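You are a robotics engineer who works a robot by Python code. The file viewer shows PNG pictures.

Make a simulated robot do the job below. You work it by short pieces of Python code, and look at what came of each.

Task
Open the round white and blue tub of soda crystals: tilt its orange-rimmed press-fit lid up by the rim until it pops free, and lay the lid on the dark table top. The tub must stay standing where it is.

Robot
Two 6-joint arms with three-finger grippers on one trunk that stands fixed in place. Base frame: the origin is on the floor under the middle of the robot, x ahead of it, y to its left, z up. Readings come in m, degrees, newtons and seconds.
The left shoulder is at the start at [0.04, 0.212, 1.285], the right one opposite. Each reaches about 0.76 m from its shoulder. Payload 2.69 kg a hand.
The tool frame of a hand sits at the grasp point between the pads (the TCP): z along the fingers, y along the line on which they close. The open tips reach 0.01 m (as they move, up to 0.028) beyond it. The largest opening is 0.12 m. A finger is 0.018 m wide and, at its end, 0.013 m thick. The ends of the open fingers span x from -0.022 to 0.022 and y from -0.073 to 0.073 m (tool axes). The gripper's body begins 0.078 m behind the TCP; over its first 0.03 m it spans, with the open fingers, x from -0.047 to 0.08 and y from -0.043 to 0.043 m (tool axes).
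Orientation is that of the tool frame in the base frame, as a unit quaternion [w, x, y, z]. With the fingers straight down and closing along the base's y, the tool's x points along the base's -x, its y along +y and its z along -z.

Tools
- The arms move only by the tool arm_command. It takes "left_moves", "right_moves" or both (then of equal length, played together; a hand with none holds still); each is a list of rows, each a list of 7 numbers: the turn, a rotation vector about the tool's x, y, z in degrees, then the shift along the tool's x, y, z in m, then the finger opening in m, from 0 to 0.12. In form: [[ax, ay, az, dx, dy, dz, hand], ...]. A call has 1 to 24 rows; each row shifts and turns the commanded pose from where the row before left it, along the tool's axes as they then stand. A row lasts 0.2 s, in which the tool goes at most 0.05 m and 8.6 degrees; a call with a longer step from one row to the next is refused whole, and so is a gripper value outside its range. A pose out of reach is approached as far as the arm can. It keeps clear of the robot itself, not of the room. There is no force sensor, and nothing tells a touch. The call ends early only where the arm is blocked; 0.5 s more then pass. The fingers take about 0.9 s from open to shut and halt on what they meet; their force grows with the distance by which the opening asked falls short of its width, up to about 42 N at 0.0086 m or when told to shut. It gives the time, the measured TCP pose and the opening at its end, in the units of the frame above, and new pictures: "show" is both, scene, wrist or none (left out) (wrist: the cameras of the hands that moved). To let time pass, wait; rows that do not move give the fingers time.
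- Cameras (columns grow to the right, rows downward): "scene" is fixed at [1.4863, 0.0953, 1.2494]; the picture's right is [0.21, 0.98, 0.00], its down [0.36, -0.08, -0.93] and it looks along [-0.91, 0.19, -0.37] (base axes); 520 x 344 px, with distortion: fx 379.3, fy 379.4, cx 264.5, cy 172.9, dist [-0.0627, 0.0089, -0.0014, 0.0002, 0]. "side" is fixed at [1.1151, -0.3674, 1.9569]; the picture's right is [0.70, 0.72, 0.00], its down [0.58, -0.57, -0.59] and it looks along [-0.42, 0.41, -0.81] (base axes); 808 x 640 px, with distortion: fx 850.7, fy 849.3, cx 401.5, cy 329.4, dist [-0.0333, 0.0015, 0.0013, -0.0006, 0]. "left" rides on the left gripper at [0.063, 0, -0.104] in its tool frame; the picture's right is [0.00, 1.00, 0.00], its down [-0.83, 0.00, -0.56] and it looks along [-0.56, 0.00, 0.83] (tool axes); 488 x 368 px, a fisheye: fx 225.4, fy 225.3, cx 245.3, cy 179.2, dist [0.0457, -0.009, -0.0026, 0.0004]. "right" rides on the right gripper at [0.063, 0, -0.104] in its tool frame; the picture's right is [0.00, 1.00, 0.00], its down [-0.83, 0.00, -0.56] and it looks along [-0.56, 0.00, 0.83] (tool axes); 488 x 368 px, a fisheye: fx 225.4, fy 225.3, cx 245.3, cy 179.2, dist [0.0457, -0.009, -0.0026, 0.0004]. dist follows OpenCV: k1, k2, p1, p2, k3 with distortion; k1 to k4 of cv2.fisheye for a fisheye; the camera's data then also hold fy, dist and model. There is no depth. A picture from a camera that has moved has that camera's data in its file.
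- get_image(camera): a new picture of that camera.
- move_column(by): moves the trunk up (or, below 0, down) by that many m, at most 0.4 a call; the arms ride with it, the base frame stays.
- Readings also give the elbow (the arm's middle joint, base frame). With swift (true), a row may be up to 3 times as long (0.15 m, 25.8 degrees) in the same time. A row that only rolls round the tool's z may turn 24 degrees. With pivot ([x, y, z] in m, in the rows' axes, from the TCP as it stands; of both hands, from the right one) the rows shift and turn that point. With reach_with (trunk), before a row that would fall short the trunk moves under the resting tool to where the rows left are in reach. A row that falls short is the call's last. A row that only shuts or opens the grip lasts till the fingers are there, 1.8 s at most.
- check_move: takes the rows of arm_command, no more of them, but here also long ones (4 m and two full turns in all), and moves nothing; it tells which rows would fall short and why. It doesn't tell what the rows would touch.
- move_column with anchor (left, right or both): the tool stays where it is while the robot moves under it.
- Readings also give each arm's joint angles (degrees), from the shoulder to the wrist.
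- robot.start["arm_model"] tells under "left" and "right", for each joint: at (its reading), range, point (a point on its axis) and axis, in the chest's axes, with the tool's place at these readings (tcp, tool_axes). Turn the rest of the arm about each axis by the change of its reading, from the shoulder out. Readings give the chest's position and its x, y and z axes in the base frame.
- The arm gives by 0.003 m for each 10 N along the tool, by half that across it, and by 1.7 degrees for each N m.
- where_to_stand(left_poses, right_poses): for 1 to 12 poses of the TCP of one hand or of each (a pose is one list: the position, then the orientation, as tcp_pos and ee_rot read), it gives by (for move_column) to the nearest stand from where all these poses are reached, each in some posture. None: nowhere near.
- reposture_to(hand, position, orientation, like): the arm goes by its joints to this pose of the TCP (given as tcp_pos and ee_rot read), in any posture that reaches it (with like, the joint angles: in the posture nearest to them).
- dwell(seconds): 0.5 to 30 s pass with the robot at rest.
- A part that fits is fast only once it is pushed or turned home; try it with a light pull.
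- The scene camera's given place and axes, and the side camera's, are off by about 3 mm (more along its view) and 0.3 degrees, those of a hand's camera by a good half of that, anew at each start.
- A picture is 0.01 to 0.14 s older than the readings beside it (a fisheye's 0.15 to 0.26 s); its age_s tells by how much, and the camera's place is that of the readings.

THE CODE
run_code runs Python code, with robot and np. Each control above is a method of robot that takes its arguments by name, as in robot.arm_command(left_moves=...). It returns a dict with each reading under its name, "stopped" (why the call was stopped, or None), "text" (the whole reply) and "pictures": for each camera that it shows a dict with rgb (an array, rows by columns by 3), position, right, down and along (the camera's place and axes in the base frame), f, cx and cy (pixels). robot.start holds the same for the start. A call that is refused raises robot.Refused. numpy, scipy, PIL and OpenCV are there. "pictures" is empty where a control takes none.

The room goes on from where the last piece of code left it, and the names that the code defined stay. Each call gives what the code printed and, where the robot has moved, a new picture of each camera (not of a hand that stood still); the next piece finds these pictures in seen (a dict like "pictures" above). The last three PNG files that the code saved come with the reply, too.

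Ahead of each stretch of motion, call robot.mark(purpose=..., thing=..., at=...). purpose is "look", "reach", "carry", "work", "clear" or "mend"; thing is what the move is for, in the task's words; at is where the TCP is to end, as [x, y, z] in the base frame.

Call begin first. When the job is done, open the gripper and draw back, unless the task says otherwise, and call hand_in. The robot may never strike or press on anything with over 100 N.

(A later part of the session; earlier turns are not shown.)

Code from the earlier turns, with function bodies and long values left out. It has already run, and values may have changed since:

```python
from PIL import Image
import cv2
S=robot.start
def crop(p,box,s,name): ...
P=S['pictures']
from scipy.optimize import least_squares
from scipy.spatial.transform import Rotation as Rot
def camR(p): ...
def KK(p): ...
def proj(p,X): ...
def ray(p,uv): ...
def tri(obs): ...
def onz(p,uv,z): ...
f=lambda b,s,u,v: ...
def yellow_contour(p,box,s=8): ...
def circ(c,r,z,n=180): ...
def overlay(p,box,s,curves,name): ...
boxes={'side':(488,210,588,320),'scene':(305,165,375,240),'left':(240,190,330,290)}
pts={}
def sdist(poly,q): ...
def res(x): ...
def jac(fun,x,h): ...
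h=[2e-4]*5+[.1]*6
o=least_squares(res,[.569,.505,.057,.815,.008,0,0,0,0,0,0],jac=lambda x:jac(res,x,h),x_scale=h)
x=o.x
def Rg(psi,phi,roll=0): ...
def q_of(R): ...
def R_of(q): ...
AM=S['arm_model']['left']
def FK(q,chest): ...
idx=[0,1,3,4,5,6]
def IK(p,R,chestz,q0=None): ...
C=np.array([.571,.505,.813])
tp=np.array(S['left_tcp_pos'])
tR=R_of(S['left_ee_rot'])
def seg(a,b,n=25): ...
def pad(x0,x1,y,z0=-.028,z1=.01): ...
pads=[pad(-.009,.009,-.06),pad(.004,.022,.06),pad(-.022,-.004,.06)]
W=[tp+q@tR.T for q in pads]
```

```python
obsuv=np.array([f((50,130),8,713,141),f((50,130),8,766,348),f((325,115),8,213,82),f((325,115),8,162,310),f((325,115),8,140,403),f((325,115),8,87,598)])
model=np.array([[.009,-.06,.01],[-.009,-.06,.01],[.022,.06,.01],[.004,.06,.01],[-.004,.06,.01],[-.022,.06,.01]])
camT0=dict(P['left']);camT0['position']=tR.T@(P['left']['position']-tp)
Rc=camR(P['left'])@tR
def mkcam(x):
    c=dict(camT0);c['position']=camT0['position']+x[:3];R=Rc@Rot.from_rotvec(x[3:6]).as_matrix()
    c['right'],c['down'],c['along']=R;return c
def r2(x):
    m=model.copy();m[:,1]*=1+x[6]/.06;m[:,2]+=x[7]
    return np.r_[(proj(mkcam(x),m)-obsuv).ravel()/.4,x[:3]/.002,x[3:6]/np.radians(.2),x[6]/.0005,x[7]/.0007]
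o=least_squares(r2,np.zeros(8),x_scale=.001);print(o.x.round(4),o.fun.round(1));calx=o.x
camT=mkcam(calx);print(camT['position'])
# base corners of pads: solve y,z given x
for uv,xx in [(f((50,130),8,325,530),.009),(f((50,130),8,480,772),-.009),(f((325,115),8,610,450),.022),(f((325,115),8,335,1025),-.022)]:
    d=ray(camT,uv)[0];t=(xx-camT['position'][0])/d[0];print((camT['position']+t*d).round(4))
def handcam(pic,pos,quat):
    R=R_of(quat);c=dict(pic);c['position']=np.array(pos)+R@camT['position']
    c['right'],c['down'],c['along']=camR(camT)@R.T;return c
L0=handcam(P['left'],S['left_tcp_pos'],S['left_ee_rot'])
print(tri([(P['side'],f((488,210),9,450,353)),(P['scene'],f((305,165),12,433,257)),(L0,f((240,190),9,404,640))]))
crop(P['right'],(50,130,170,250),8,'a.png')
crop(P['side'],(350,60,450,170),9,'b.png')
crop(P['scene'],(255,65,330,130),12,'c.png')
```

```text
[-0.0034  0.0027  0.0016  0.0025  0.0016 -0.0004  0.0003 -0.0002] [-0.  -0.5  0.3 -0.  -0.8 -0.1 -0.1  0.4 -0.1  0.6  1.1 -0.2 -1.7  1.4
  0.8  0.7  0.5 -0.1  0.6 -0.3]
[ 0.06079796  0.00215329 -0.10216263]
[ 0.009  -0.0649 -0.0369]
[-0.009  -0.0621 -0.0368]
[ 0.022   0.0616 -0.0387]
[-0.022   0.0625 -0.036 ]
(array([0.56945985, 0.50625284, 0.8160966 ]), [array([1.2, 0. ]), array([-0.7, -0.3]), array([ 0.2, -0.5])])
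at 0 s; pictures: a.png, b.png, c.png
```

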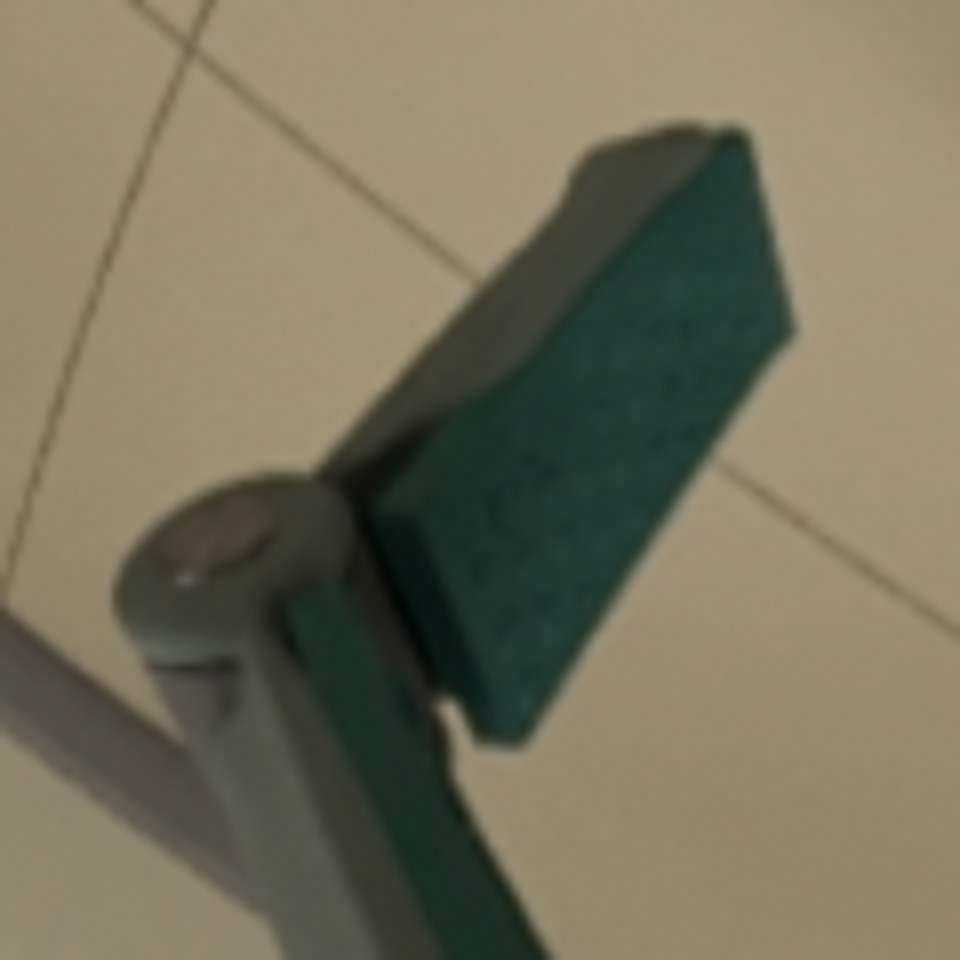

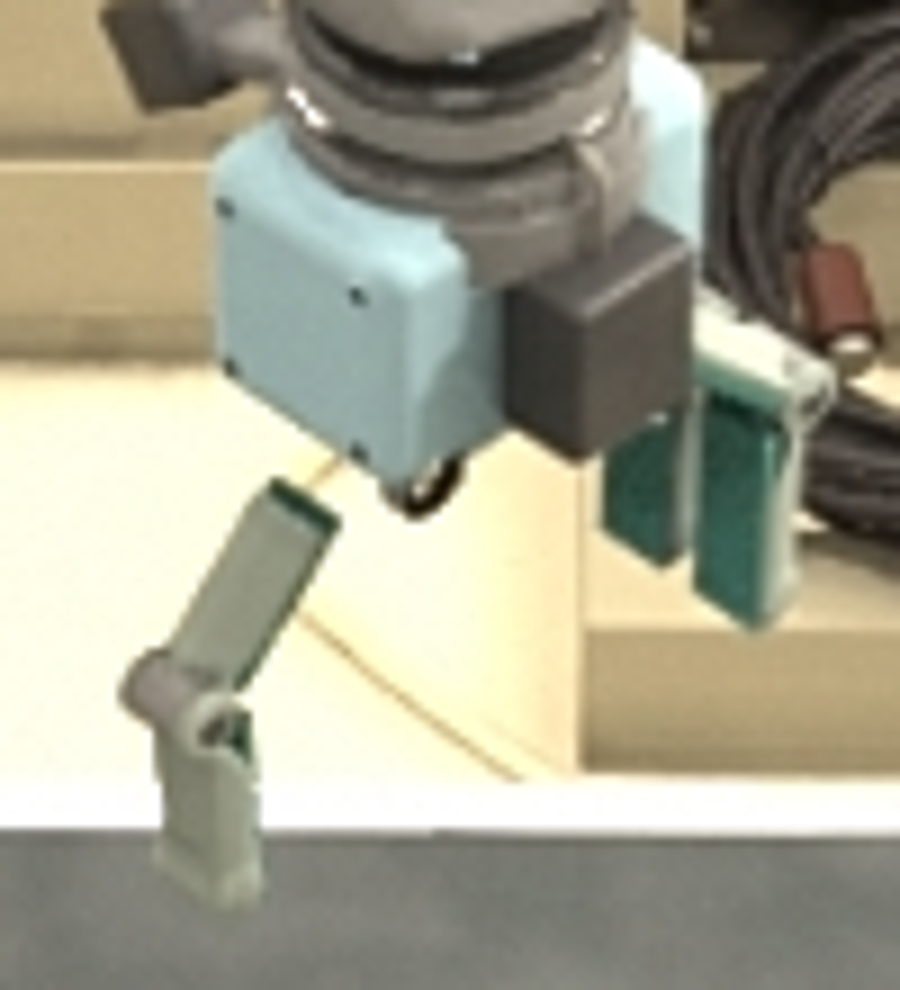

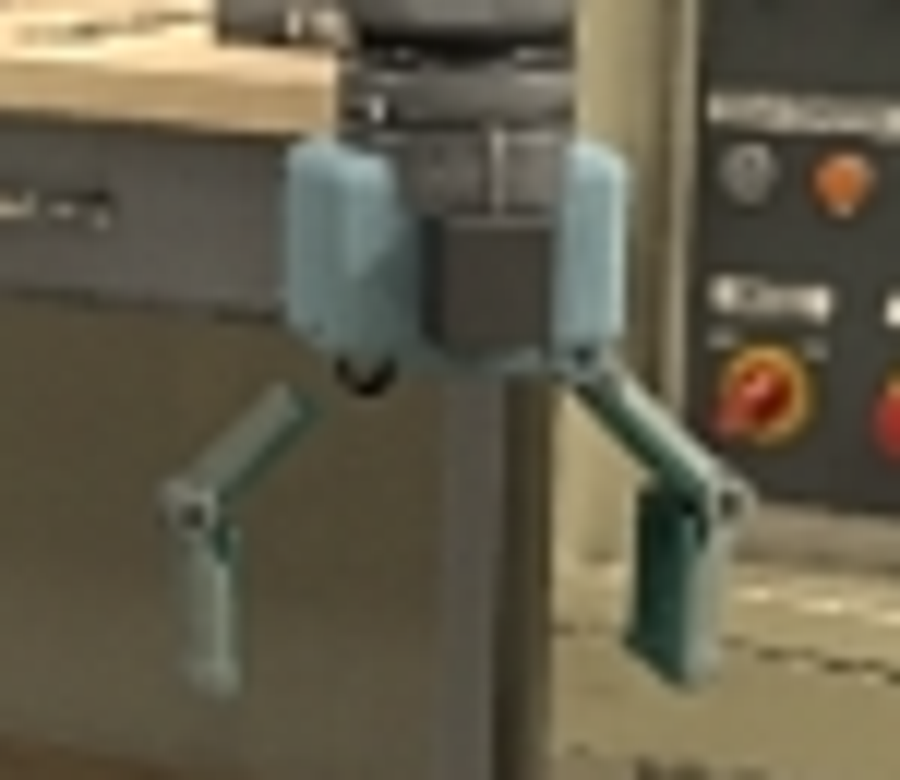

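```python
from scipy.spatial.transform import Slerp
PSI=29;PHI=30
u=np.array([np.cos(np.radians(PSI)),np.sin(np.radians(PSI)),0]);v=np.array([-u[1],u[0],0]);ez=np.array([0,0,1.])
C=np.array([.570,.506,.816])
pre=C-0.065*u+0.012*ez
def rows_from(poses,p0,R0):
    rows=[]
    for p,R,g in poses:
        rows.append(list(np.degrees(Rot.from_matrix(R0.T@R).as_rotvec()))+list(R0.T@(p-p0))+[g]);p0,R0=p,R
    return [[float(a) for a in r] for r in rows]
def line(p0,R0,p1,R1,n,g,ease=True):
    sl=Slerp([0,1],Rot.from_matrix([R0,R1]));out=[]
    for i in range(1,n+1):
        t=i/n
        if ease: t=.5*t+.5*(3*t*t-2*t**3)
        out.append((p0+(p1-p0)*t,sl(min(t,1)).as_matrix(),g))
    return out
def show(r):
    print(r['stopped'],r['time'],np.round(r['left_tcp_pos'],4),r['left_ee_rot'],r['left_gripper_width'],r['left_joint angles'],r['chest position'])
robot.mark(purpose='reach',thing='lid of the tub',at=[float(a) for a in pre])
r=robot.move_column(by=-0.14);show(r);print(r['right_tcp_pos'])
cp=np.array(r['left_tcp_pos']);cR=R_of(r['left_ee_rot'])
poses=line(cp,cR,pre,Rg(PSI,PHI),9,.12)
rows=rows_from(poses,cp,cR)
print(robot.check_move(left_moves=rows)['text'])
more=poses+line(pre,Rg(PSI,PHI),C,Rg(PSI,PHI),2,.12)+line(C,Rg(PSI,PHI),C+.01*ez,Rg(PSI,PHI,-15),3,.12)
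print(robot.check_move(left_moves=rows_from(more,cp,cR))['text'])
```

```text
None 2.3 [0.3019 0.435  0.8115] [0.0, 0.0, 1.0, 0.001] 0.1198 [-1.6, 64.7, 0.0, 107.7, 65.3, -95.9, 16.0] [0.0012, 0.0009, 1.1447]
[0.4541, -0.2121, 0.7709]
every row is in reach
every row is in reach
at 2 s; pictures: scene, right, left, side
```

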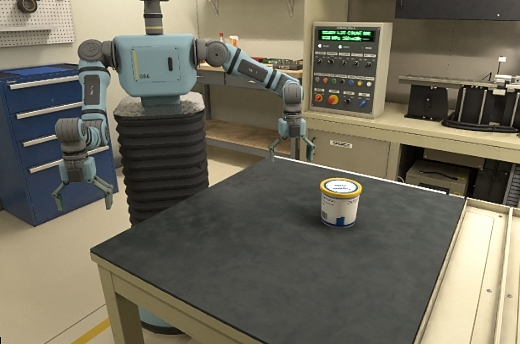

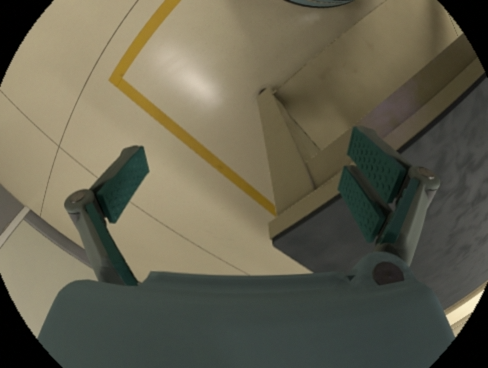

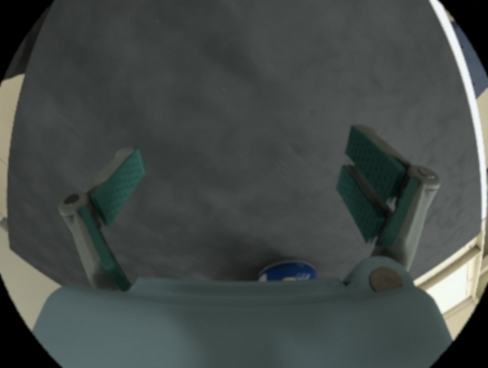

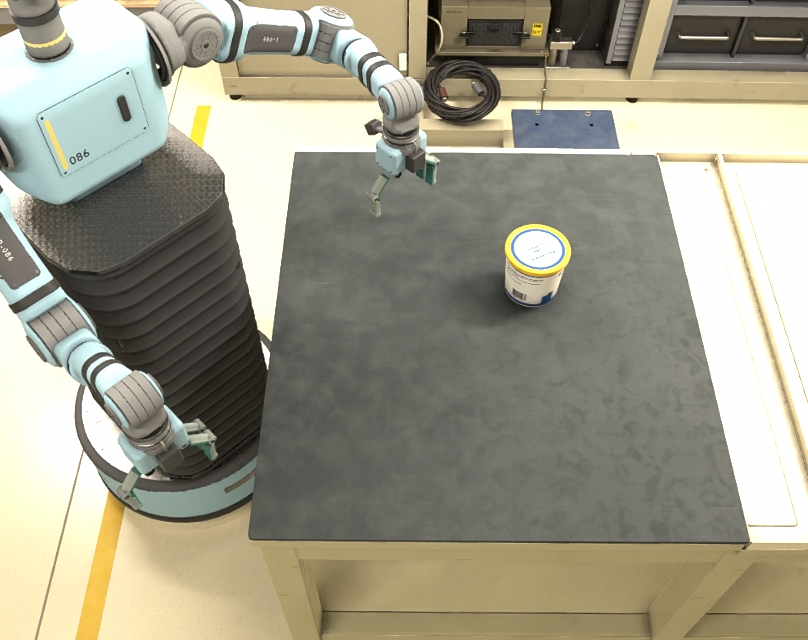

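```python
def go(poses,**kw):
    global cp,cR
    r=robot.arm_command(left_moves=rows_from(poses,cp,cR),show='both',**kw)
    cp,cR=poses[-1][0],poses[-1][1]
    show(r)
    print('err mm',((np.array(r['left_tcp_pos'])-cp)@np.c_[u,v,ez]*1000).round(1),'deg',(np.degrees(Rot.from_matrix(R_of(r['left_ee_rot'])@cR.T).as_rotvec())@np.c_[u,v,ez]).round(2))
    return r
r1=go(poses)
pic1=robot.get_image(camera='left')
print(pic1.keys())
```

```text
None 4.6 [0.514 0.474 0.826] [0.247, -0.241, 0.937, 0.063] 0.1198 [31.6, 34.5, 0.0, 77.7, 20.8, -83.6, 20.1] [0.0016, 0.0008, 1.1448]
err mm [ 0.5 -0.8 -2. ] deg [-0.06  0.48 -0.17]
dict_keys(['stopped', 'text', 'taken', 'pictures'])
at 5 s; pictures: scene, left, side
```

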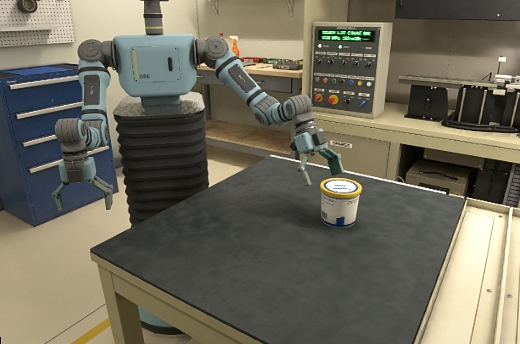

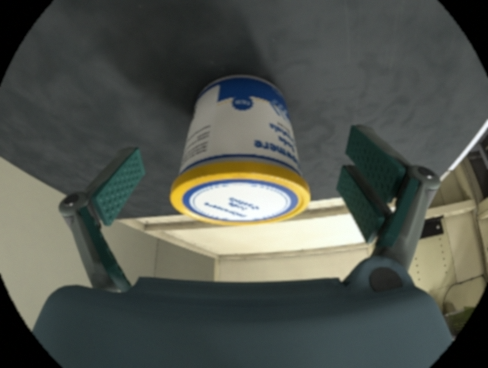

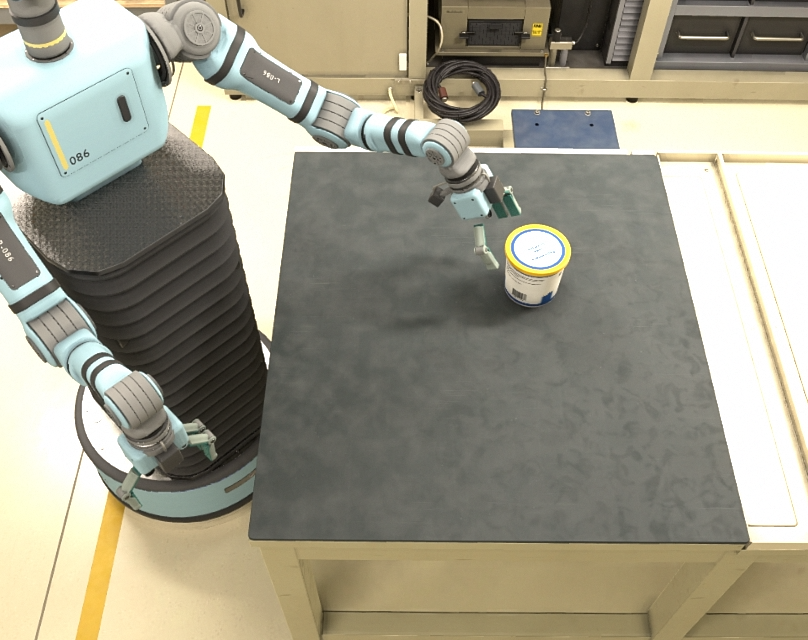

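```python
L1=handcam(seen['left'],r1['left_tcp_pos'],r1['left_ee_rot']);seen1=seen
print(seen['left']['position'],L1['position'])
b=(160,65,325,235)
crop(L1,b,7,'a.png')
im,y=yellow_contour(L1,b,7)
Image.fromarray(np.clip(y*1.5,0,255).astype(np.uint8)).save('b.png')
crop(seen['side'],(440,170,590,320),7,'c.png')
```

```text
[0.4194 0.4252 0.8845] [0.42248839 0.42614681 0.88494005]
at 5 s; pictures: a.png, b.png, c.png
```

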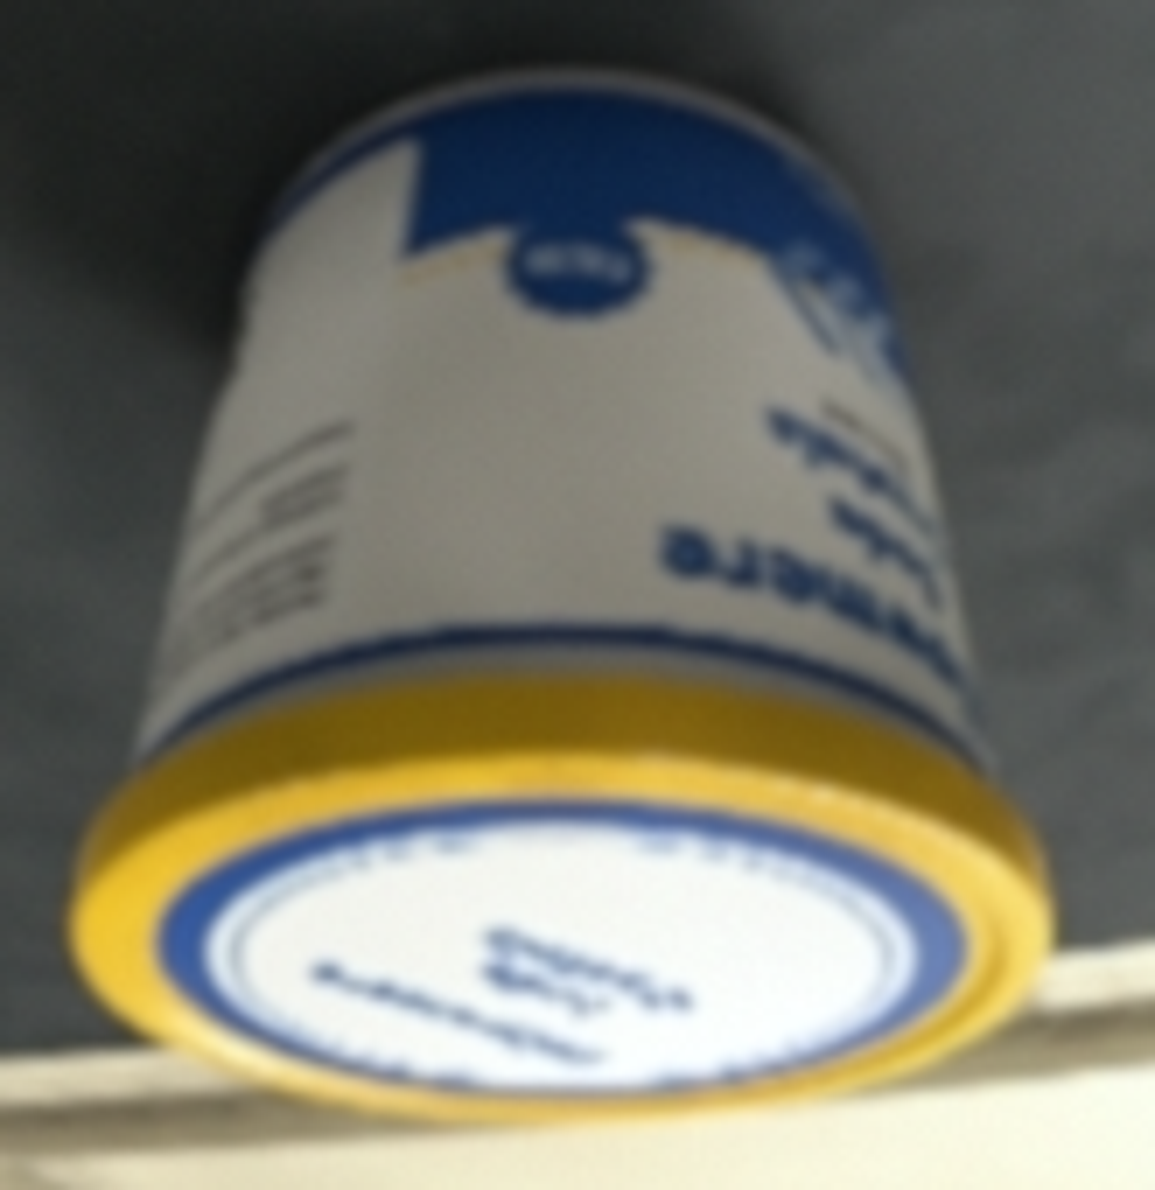

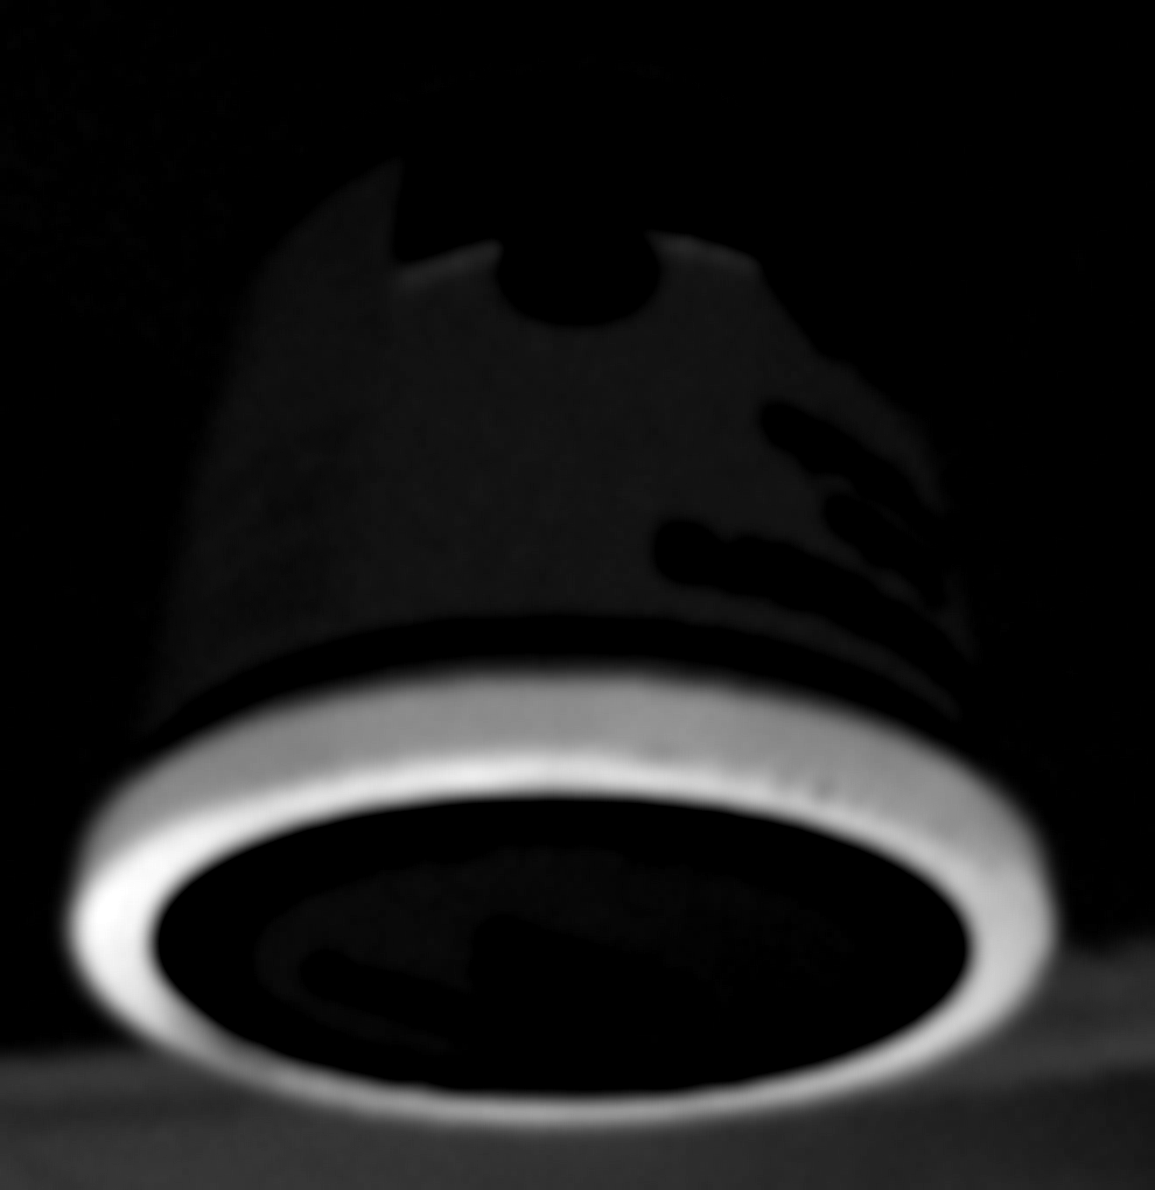

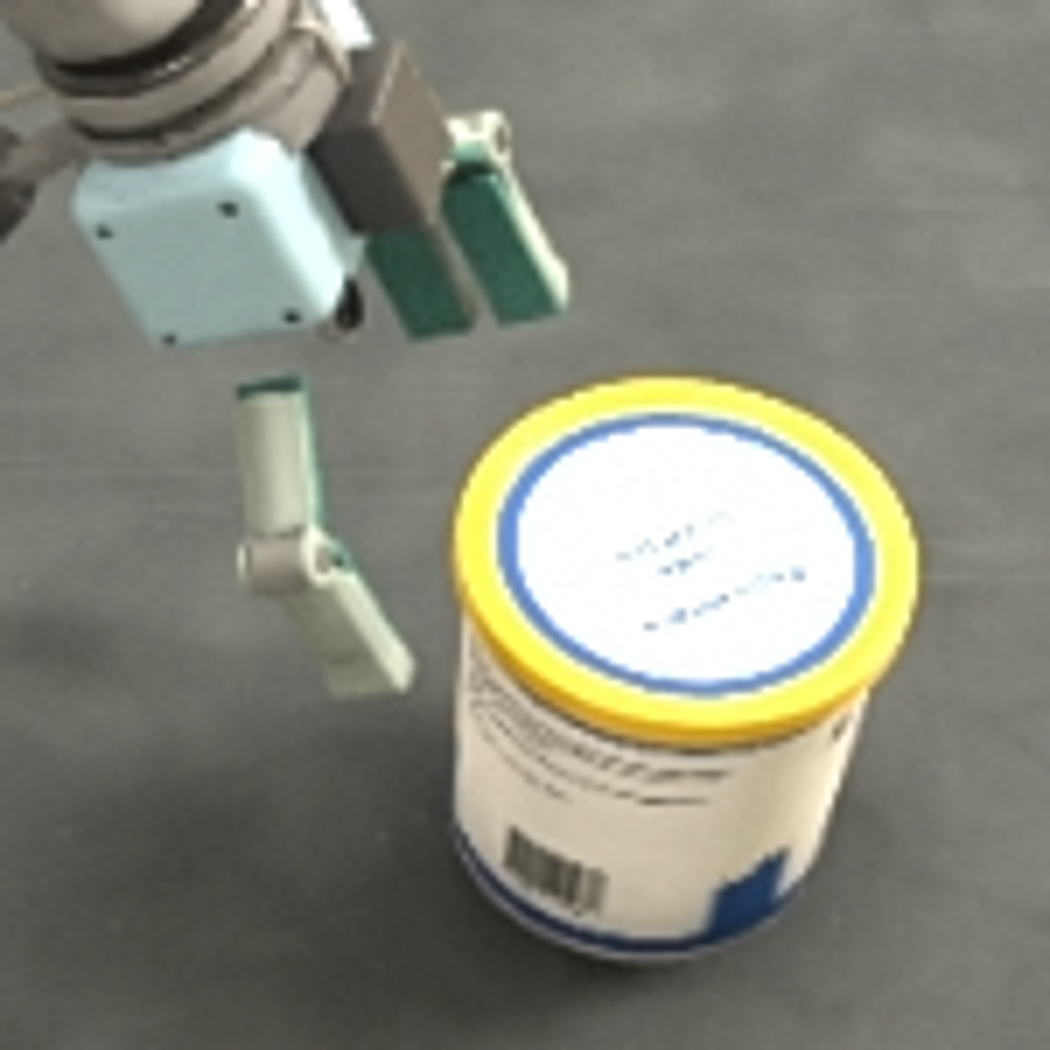

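```python
from scipy.ndimage import map_coordinates,gaussian_filter1d
def edge_pts(p,poly,half=3.0,chan=None,step=1,sign=-1):
    # strongest fall of yellowness along outward normals of closed polyline
    im=p['rgb'].astype(float);Y=(im[...,0]+im[...,1])/2-im[...,2]
    c=poly.mean(0);out=[]
    for i in range(0,len(poly),step):
        t=poly[(i+1)%len(poly)]-poly[i-1];n=np.array([t[1],-t[0]]);n/=np.linalg.norm(n)
        if n@(poly[i]-c)<0:n=-n
        s=np.linspace(-half,half,61);q=poly[i]+s[:,None]*n
        pr=map_coordinates(Y,[q[:,1],q[:,0]],order=3);g=sign*np.gradient(gaussian_filter1d(pr,3))
        j=g.argmax()
        if 3<j<57: out.append(q[j])
    return np.array(out)
def hull(poly,n=80):
    h=cv2.convexHull(poly.astype(np.float32))[:,0].astype(float);h=np.r_[h,h[:1]]
    d=np.r_[0,np.cumsum(np.linalg.norm(np.diff(h,axis=0),axis=1))];s=np.linspace(0,d[-1],n,endpoint=False)
    return np.c_[np.interp(s,d,h[:,0]),np.interp(s,d,h[:,1])]
views={'side':P['side'],'scene':P['scene'],'L0':L0,'L1':L1}
def lidpts(x): return np.r_[circ(x,x[2]-.001,x[3]),circ(x,x[2],x[3]-.0012),circ(x,x[2],x[3]-x[4])]
# side camera offset from pad corners
tp1=np.array(r1['left_tcp_pos']);tR1=R_of(r1['left_ee_rot'])
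W=tp1+model@tR1.T
print('side pad corners pred',((proj(P['side'],W)-(440,170)+.5)*7).round())
x=np.array([.570,.506,.058,.816,.009,.048,.815]+[0]*8,float)
for it in range(3):
    E={};E2={}
    for i,(k,p) in enumerate(views.items()):
        off=x[7+2*i:9+2*i]
        E[k]=edge_pts(p,hull(proj(p,lidpts(x))+off),half=4 if it==0 else 2.5)
        E2[k]=edge_pts(p,hull(proj(p,circ(x,x[5],x[6]))+off),half=2.5 if k=='L1' else 1.5,sign=1)
    sig={'side':3,'scene':2,'L0':.7,'L1':.8}
    def res(x):
        r=[]
        for i,(k,p) in enumerate(views.items()):
            off=x[7+2*i:9+2*i]
            r+=list(sdist(proj(p,lidpts(x))+off,E[k])/.8)+list(off/sig[k])
            if k in('L1','L0'): r+=list(sdist(proj(p,circ(x,x[5],x[6]))+off,E2[k])/.8)
        return np.array(r)
    h=[2e-4]*7+[.1]*8
    o=least_squares(res,x,jac=lambda x:jac(res,x,h),x_scale=h,loss='soft_l1');x=o.x
    print(x.round(4),np.std(o.fun))
lid=x.copy()
print('rel to tcp (u,v,z)',(np.r_[x[:2],x[3]]-tp1)@np.c_[u,v,ez])
overlay(L1,b,7,[circ(x,x[2],x[3]-.0012),circ(x,x[2],x[3]-x[4]),circ(x,x[5],x[6]),circ(x,.0545,.803),circ(x,.051,.708)],'a.png')
overlay(seen['side'],(440,170,590,320),7,[circ(x,x[2],x[3]-.0012),circ(x,x[2],x[3]-x[4])]+[tp1+q@tR1.T for q in pads],'b.png')
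```

```text
side pad corners pred [[381. 682.]
 [446. 673.]
 [441. 354.]
 [503. 343.]
 [531. 339.]
 [594. 328.]]
[ 0.5717  0.5066  0.058   0.8187  0.0097  0.0479  0.8158 -2.3277 -1.2939
  0.1679 -0.4528 -0.1842  0.8482  0.4245 -2.7852] 1.3779589340158729
[ 0.5726  0.5066  0.0578  0.8191  0.01    0.0479  0.8158 -2.7335 -1.4715
  0.0495 -0.4573 -0.0983  1.0186  0.6189 -3.3659] 0.906297229235526
[ 0.5733  0.5064  0.0578  0.819   0.01    0.0479  0.8158 -2.9787 -1.844
  0.0273 -0.62    0.0764  0.7948  1.212  -3.6002] 0.936637642743477
rel to tcp (u,v,z) [ 0.06758942 -0.00045763 -0.00697959]
at 5 s; pictures: a.png, b.png
```

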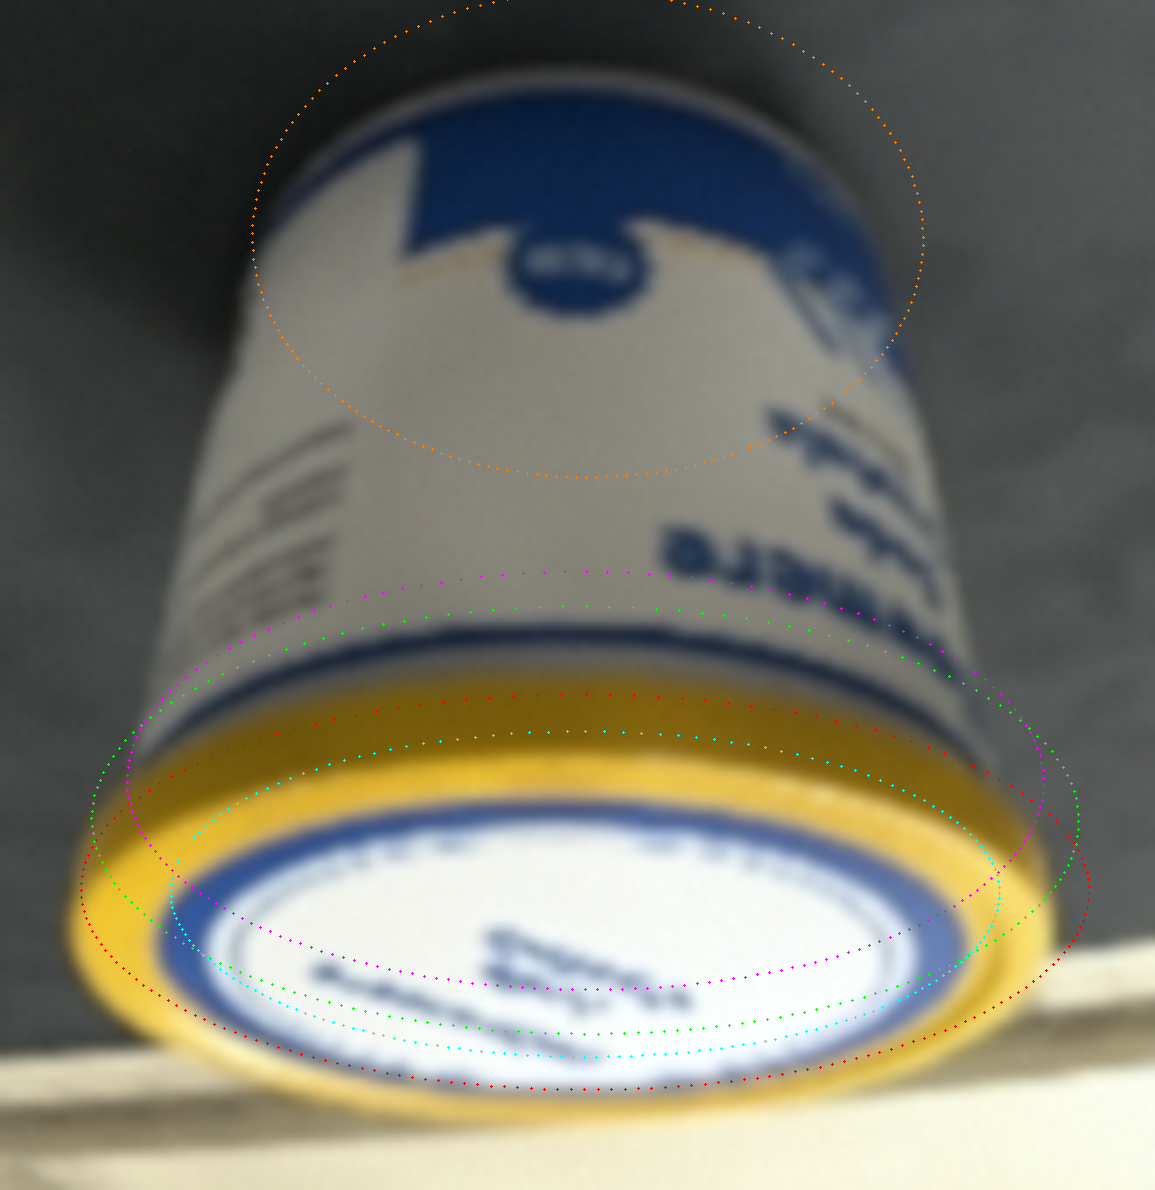

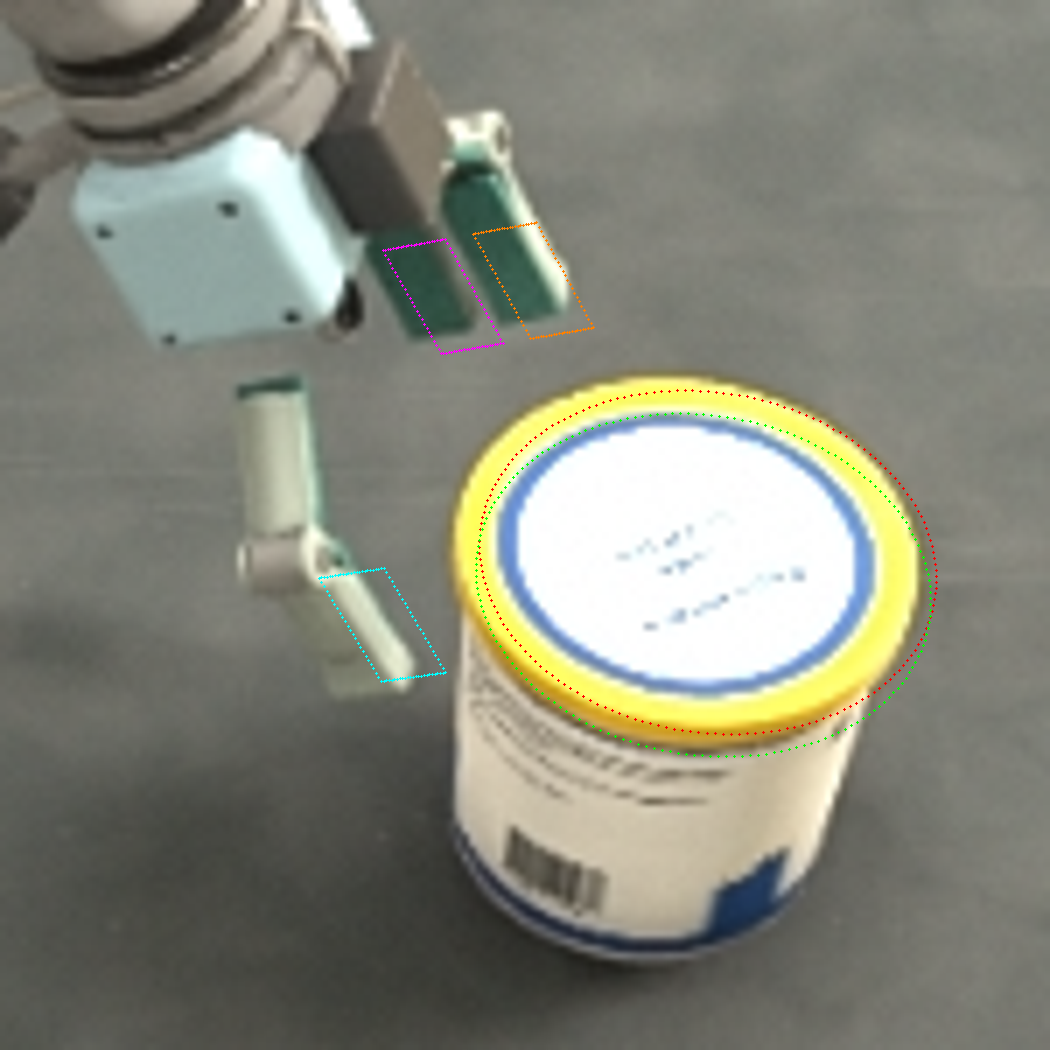

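```python
def contours(p,b,thr=75,s=7):
    im,y=yellow_contour(p,b,s);m=(y>thr).astype(np.uint8)
    cs,hh=cv2.findContours(m,cv2.RETR_CCOMP,cv2.CHAIN_APPROX_NONE)
    cs=sorted(cs,key=cv2.contourArea,reverse=True)[:2]
    return [hull((c[:,0]+.5)/s-.5+b[:2]) for c in cs]
o1,i1=contours(L1,b);E['L1']=edge_pts(L1,o1,2);E2['L1']=edge_pts(L1,i1,2,sign=1)
o0,i0=contours(L0,boxes['left'],60);E['L0']=edge_pts(L0,o0,2);E2['L0']=edge_pts(L0,i0,1.5,sign=1)
mu={'side':(-4.5,-2),'scene':(0,0),'L0':(0,0),'L1':(0,0)};sig={'side':.8,'scene':2,'L0':.7,'L1':.8}
def res(x):
    r=[]
    for i,(k,p) in enumerate(views.items()):
        off=x[7+2*i:9+2*i]
        r+=list(sdist(proj(p,lidpts(x))+off,E[k])/1.0)+list((off-mu[k])/sig[k])
        if k in('L1','L0'): r+=list(sdist(proj(p,circ(x,x[5],x[6]))+off,E2[k])/1.0)
    return np.array(r)
x=np.array([.575,.506,.058,.82,.009,.048,.819,-4.5,-2]+[0]*6,float)
o=least_squares(res,x,jac=lambda x:jac(res,x,h),x_scale=h);x=o.x
print(x.round(4),np.std(o.fun));lid=x.copy()
print('rel to tcp (u,v,z)',(np.r_[x[:2],x[3]]-tp1)@np.c_[u,v,ez])
for k,p in views.items():
    i=list(views).index(k);print(k,np.mean(sdist(proj(p,lidpts(x))+x[7+2*i:9+2*i],E[k])))
overlay(L1,b,7,[circ(x,x[2],x[3]-.0012),circ(x,x[2],x[3]-x[4]),circ(x,x[5],x[6]),circ(x,.0545,.806),circ(x,.051,.712)],'a.png')
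```

```text
[ 0.5799  0.5077  0.0579  0.8202  0.0091  0.0488  0.8183 -6.3087 -2.8018
 -1.3379 -0.9734 -0.3443 -2.1449 -1.1494  1.6566] 0.3789340228520587
rel to tcp (u,v,z) [ 0.07393779 -0.0024589  -0.00580837]
side -0.07439322975710266
scene -0.005124143576442366
L0 -0.19676228166841495
L1 0.13566637779023064
at 5 s; pictures: a.png
```

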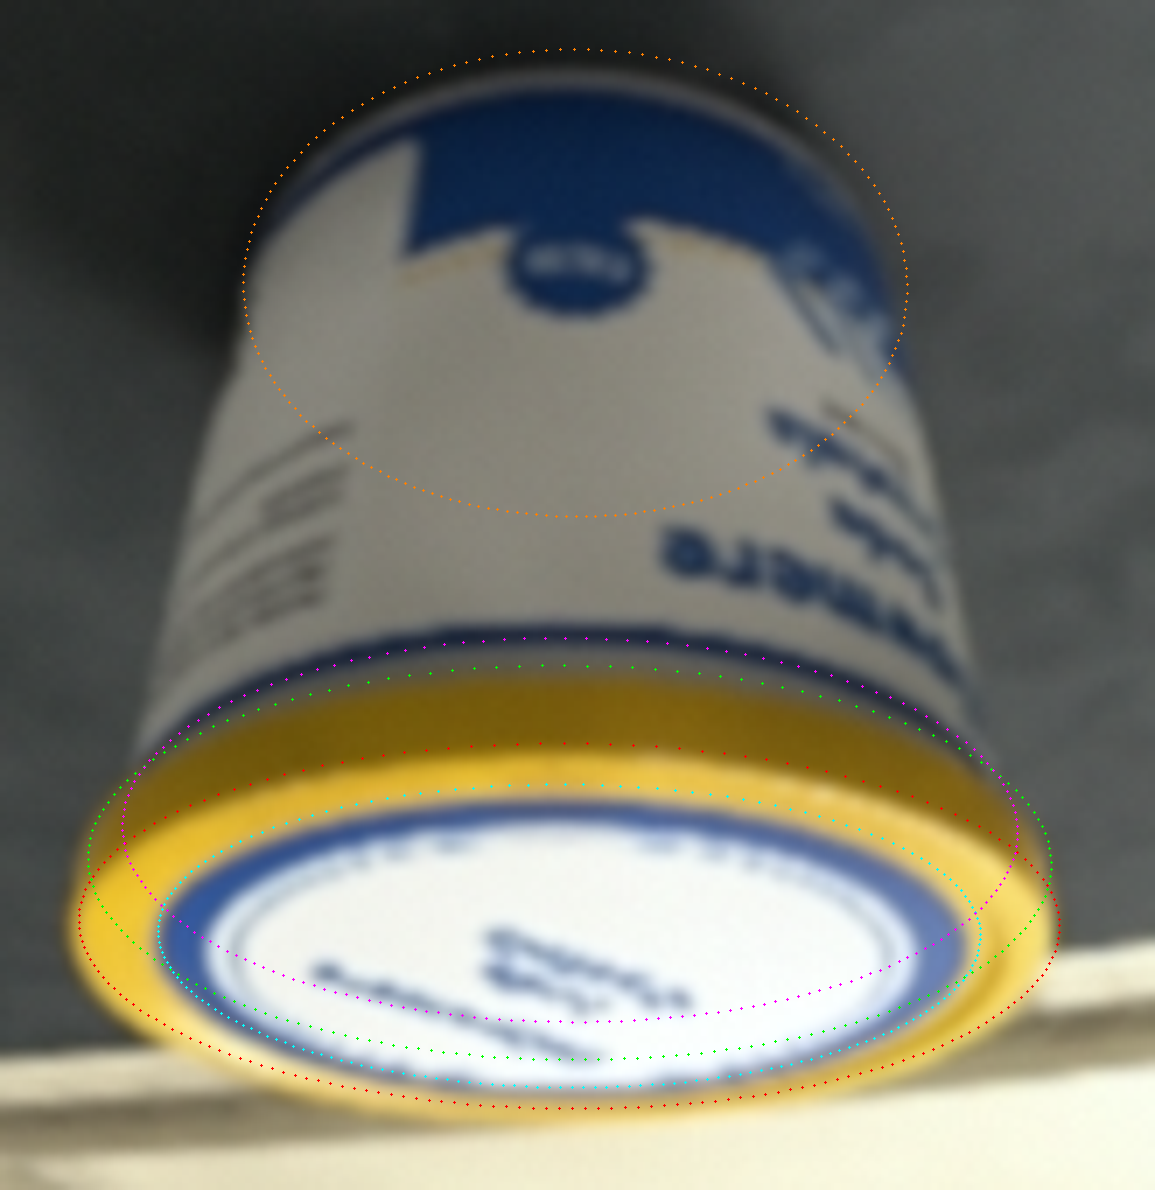

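```python
G=cp+0.073*u-0.0032*v-0.009*ez;RG=cR.copy()
print(IK(G,RG,1.145,r1['left_joint angles']),IK(G,Rg(PSI,PHI,-15),1.145,r1['left_joint angles']),IK(G,Rg(PSI,PHI,15),1.145,r1['left_joint angles']))
robot.mark(purpose='reach',thing='rim of the lid',at=[float(a) for a in G])
poses=[(G-a*u-bb*(-0.0032*v-0.009*ez),RG,.12) for a,bb in [(.060,.55),(.044,.15),(.030,0),(.019,0),(.010,0),(.004,0),(0,0)]]
print(robot.check_move(left_moves=rows_from(poses,cp,cR))['text'])
r2_=go(poses)
```

```text
(array([ 54. ,  28.9,   0. ,  37.4,  13.1, -64.9,   7. ]), 0.0) (array([ 53.3,  34.1,   0. ,  33.4,  33.8, -61.3,   1.6]), 0.0) (array([ 57.2,  23. ,   0. ,  32.8,  -7.5, -64.9,   9.9]), 0.0)
every row is in reach
None 6.7 [0.577  0.508  0.8174] [0.25, -0.24, 0.936, 0.063] 0.1198 [53.5, 29.1, 0.0, 37.9, 13.6, -65.2, 6.7] [0.0014, 0.0009, 1.1448]
err mm [-0.9  1.6 -1.6] deg [-0.12  0.12 -0.27]
at 7 s; pictures: scene, left, side
```

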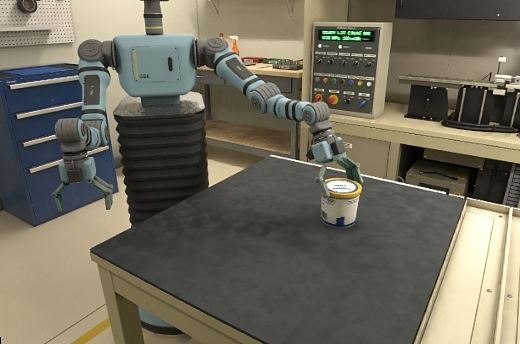

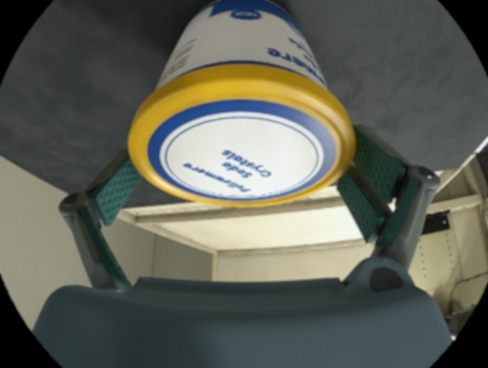

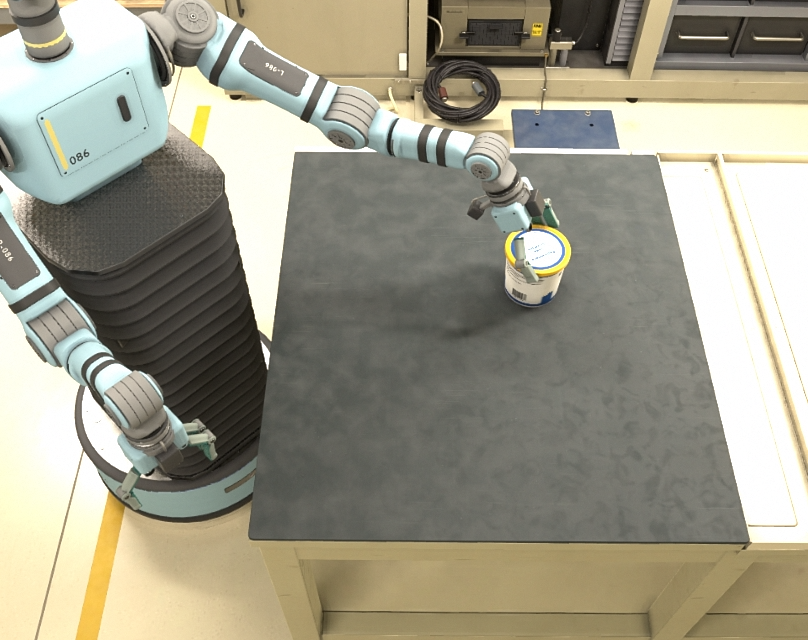

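```python
seen2=seen
L2=handcam(seen['left'],r2_['left_tcp_pos'],r2_['left_ee_rot'])
tp2=np.array(r2_['left_tcp_pos']);tR2=R_of(r2_['left_ee_rot'])
b2=(110,45,380,225)
o2,i2=contours(L2,b2,60,5);E['L2']=edge_pts(L2,o2,2);E2['L2']=edge_pts(L2,i2,2,sign=1)
def res1(y):
    x=np.array([y[0],y[1],y[2],y[3],y[4],y[5],y[6]])
    return np.r_[sdist(proj(L2,lidpts(x)),E['L2']),sdist(proj(L2,circ(x,x[5],x[6])),E2['L2']),(y[2]-.0578)/.0001]
o=least_squares(res1,lid[:7],jac=lambda x:jac(res1,x,[2e-4]*7),x_scale=2e-4);y=o.x
print(y.round(4),np.std(o.fun))
mid=np.r_[y[:2],y[3]-y[4]/2];print('rim middle in tool',(tR2.T@(mid-tp2)).round(4),'uvz',((mid-tp2)@np.c_[u,v,ez]).round(4))
overlay(L2,b2,5,[circ(y,y[2],y[3]-.0012),circ(y,y[2],y[3]-y[4]),circ(y,y[5],y[6])]+[tp2+q@tR2.T for q in pads],'a.png')
crop(seen['side'],(470,180,600,320),8,'b.png')
crop(seen['scene'],(295,135,385,240),10,'c.png')
```

```text
[0.5759 0.5071 0.0578 0.8197 0.0085 0.0484 0.8182] 0.3102929285596238
rim middle in tool [ 0.0022 -0.0002  0.001 ] uvz [-0.0014 -0.0002 -0.002 ]
at 7 s; pictures: a.png, b.png, c.png
```

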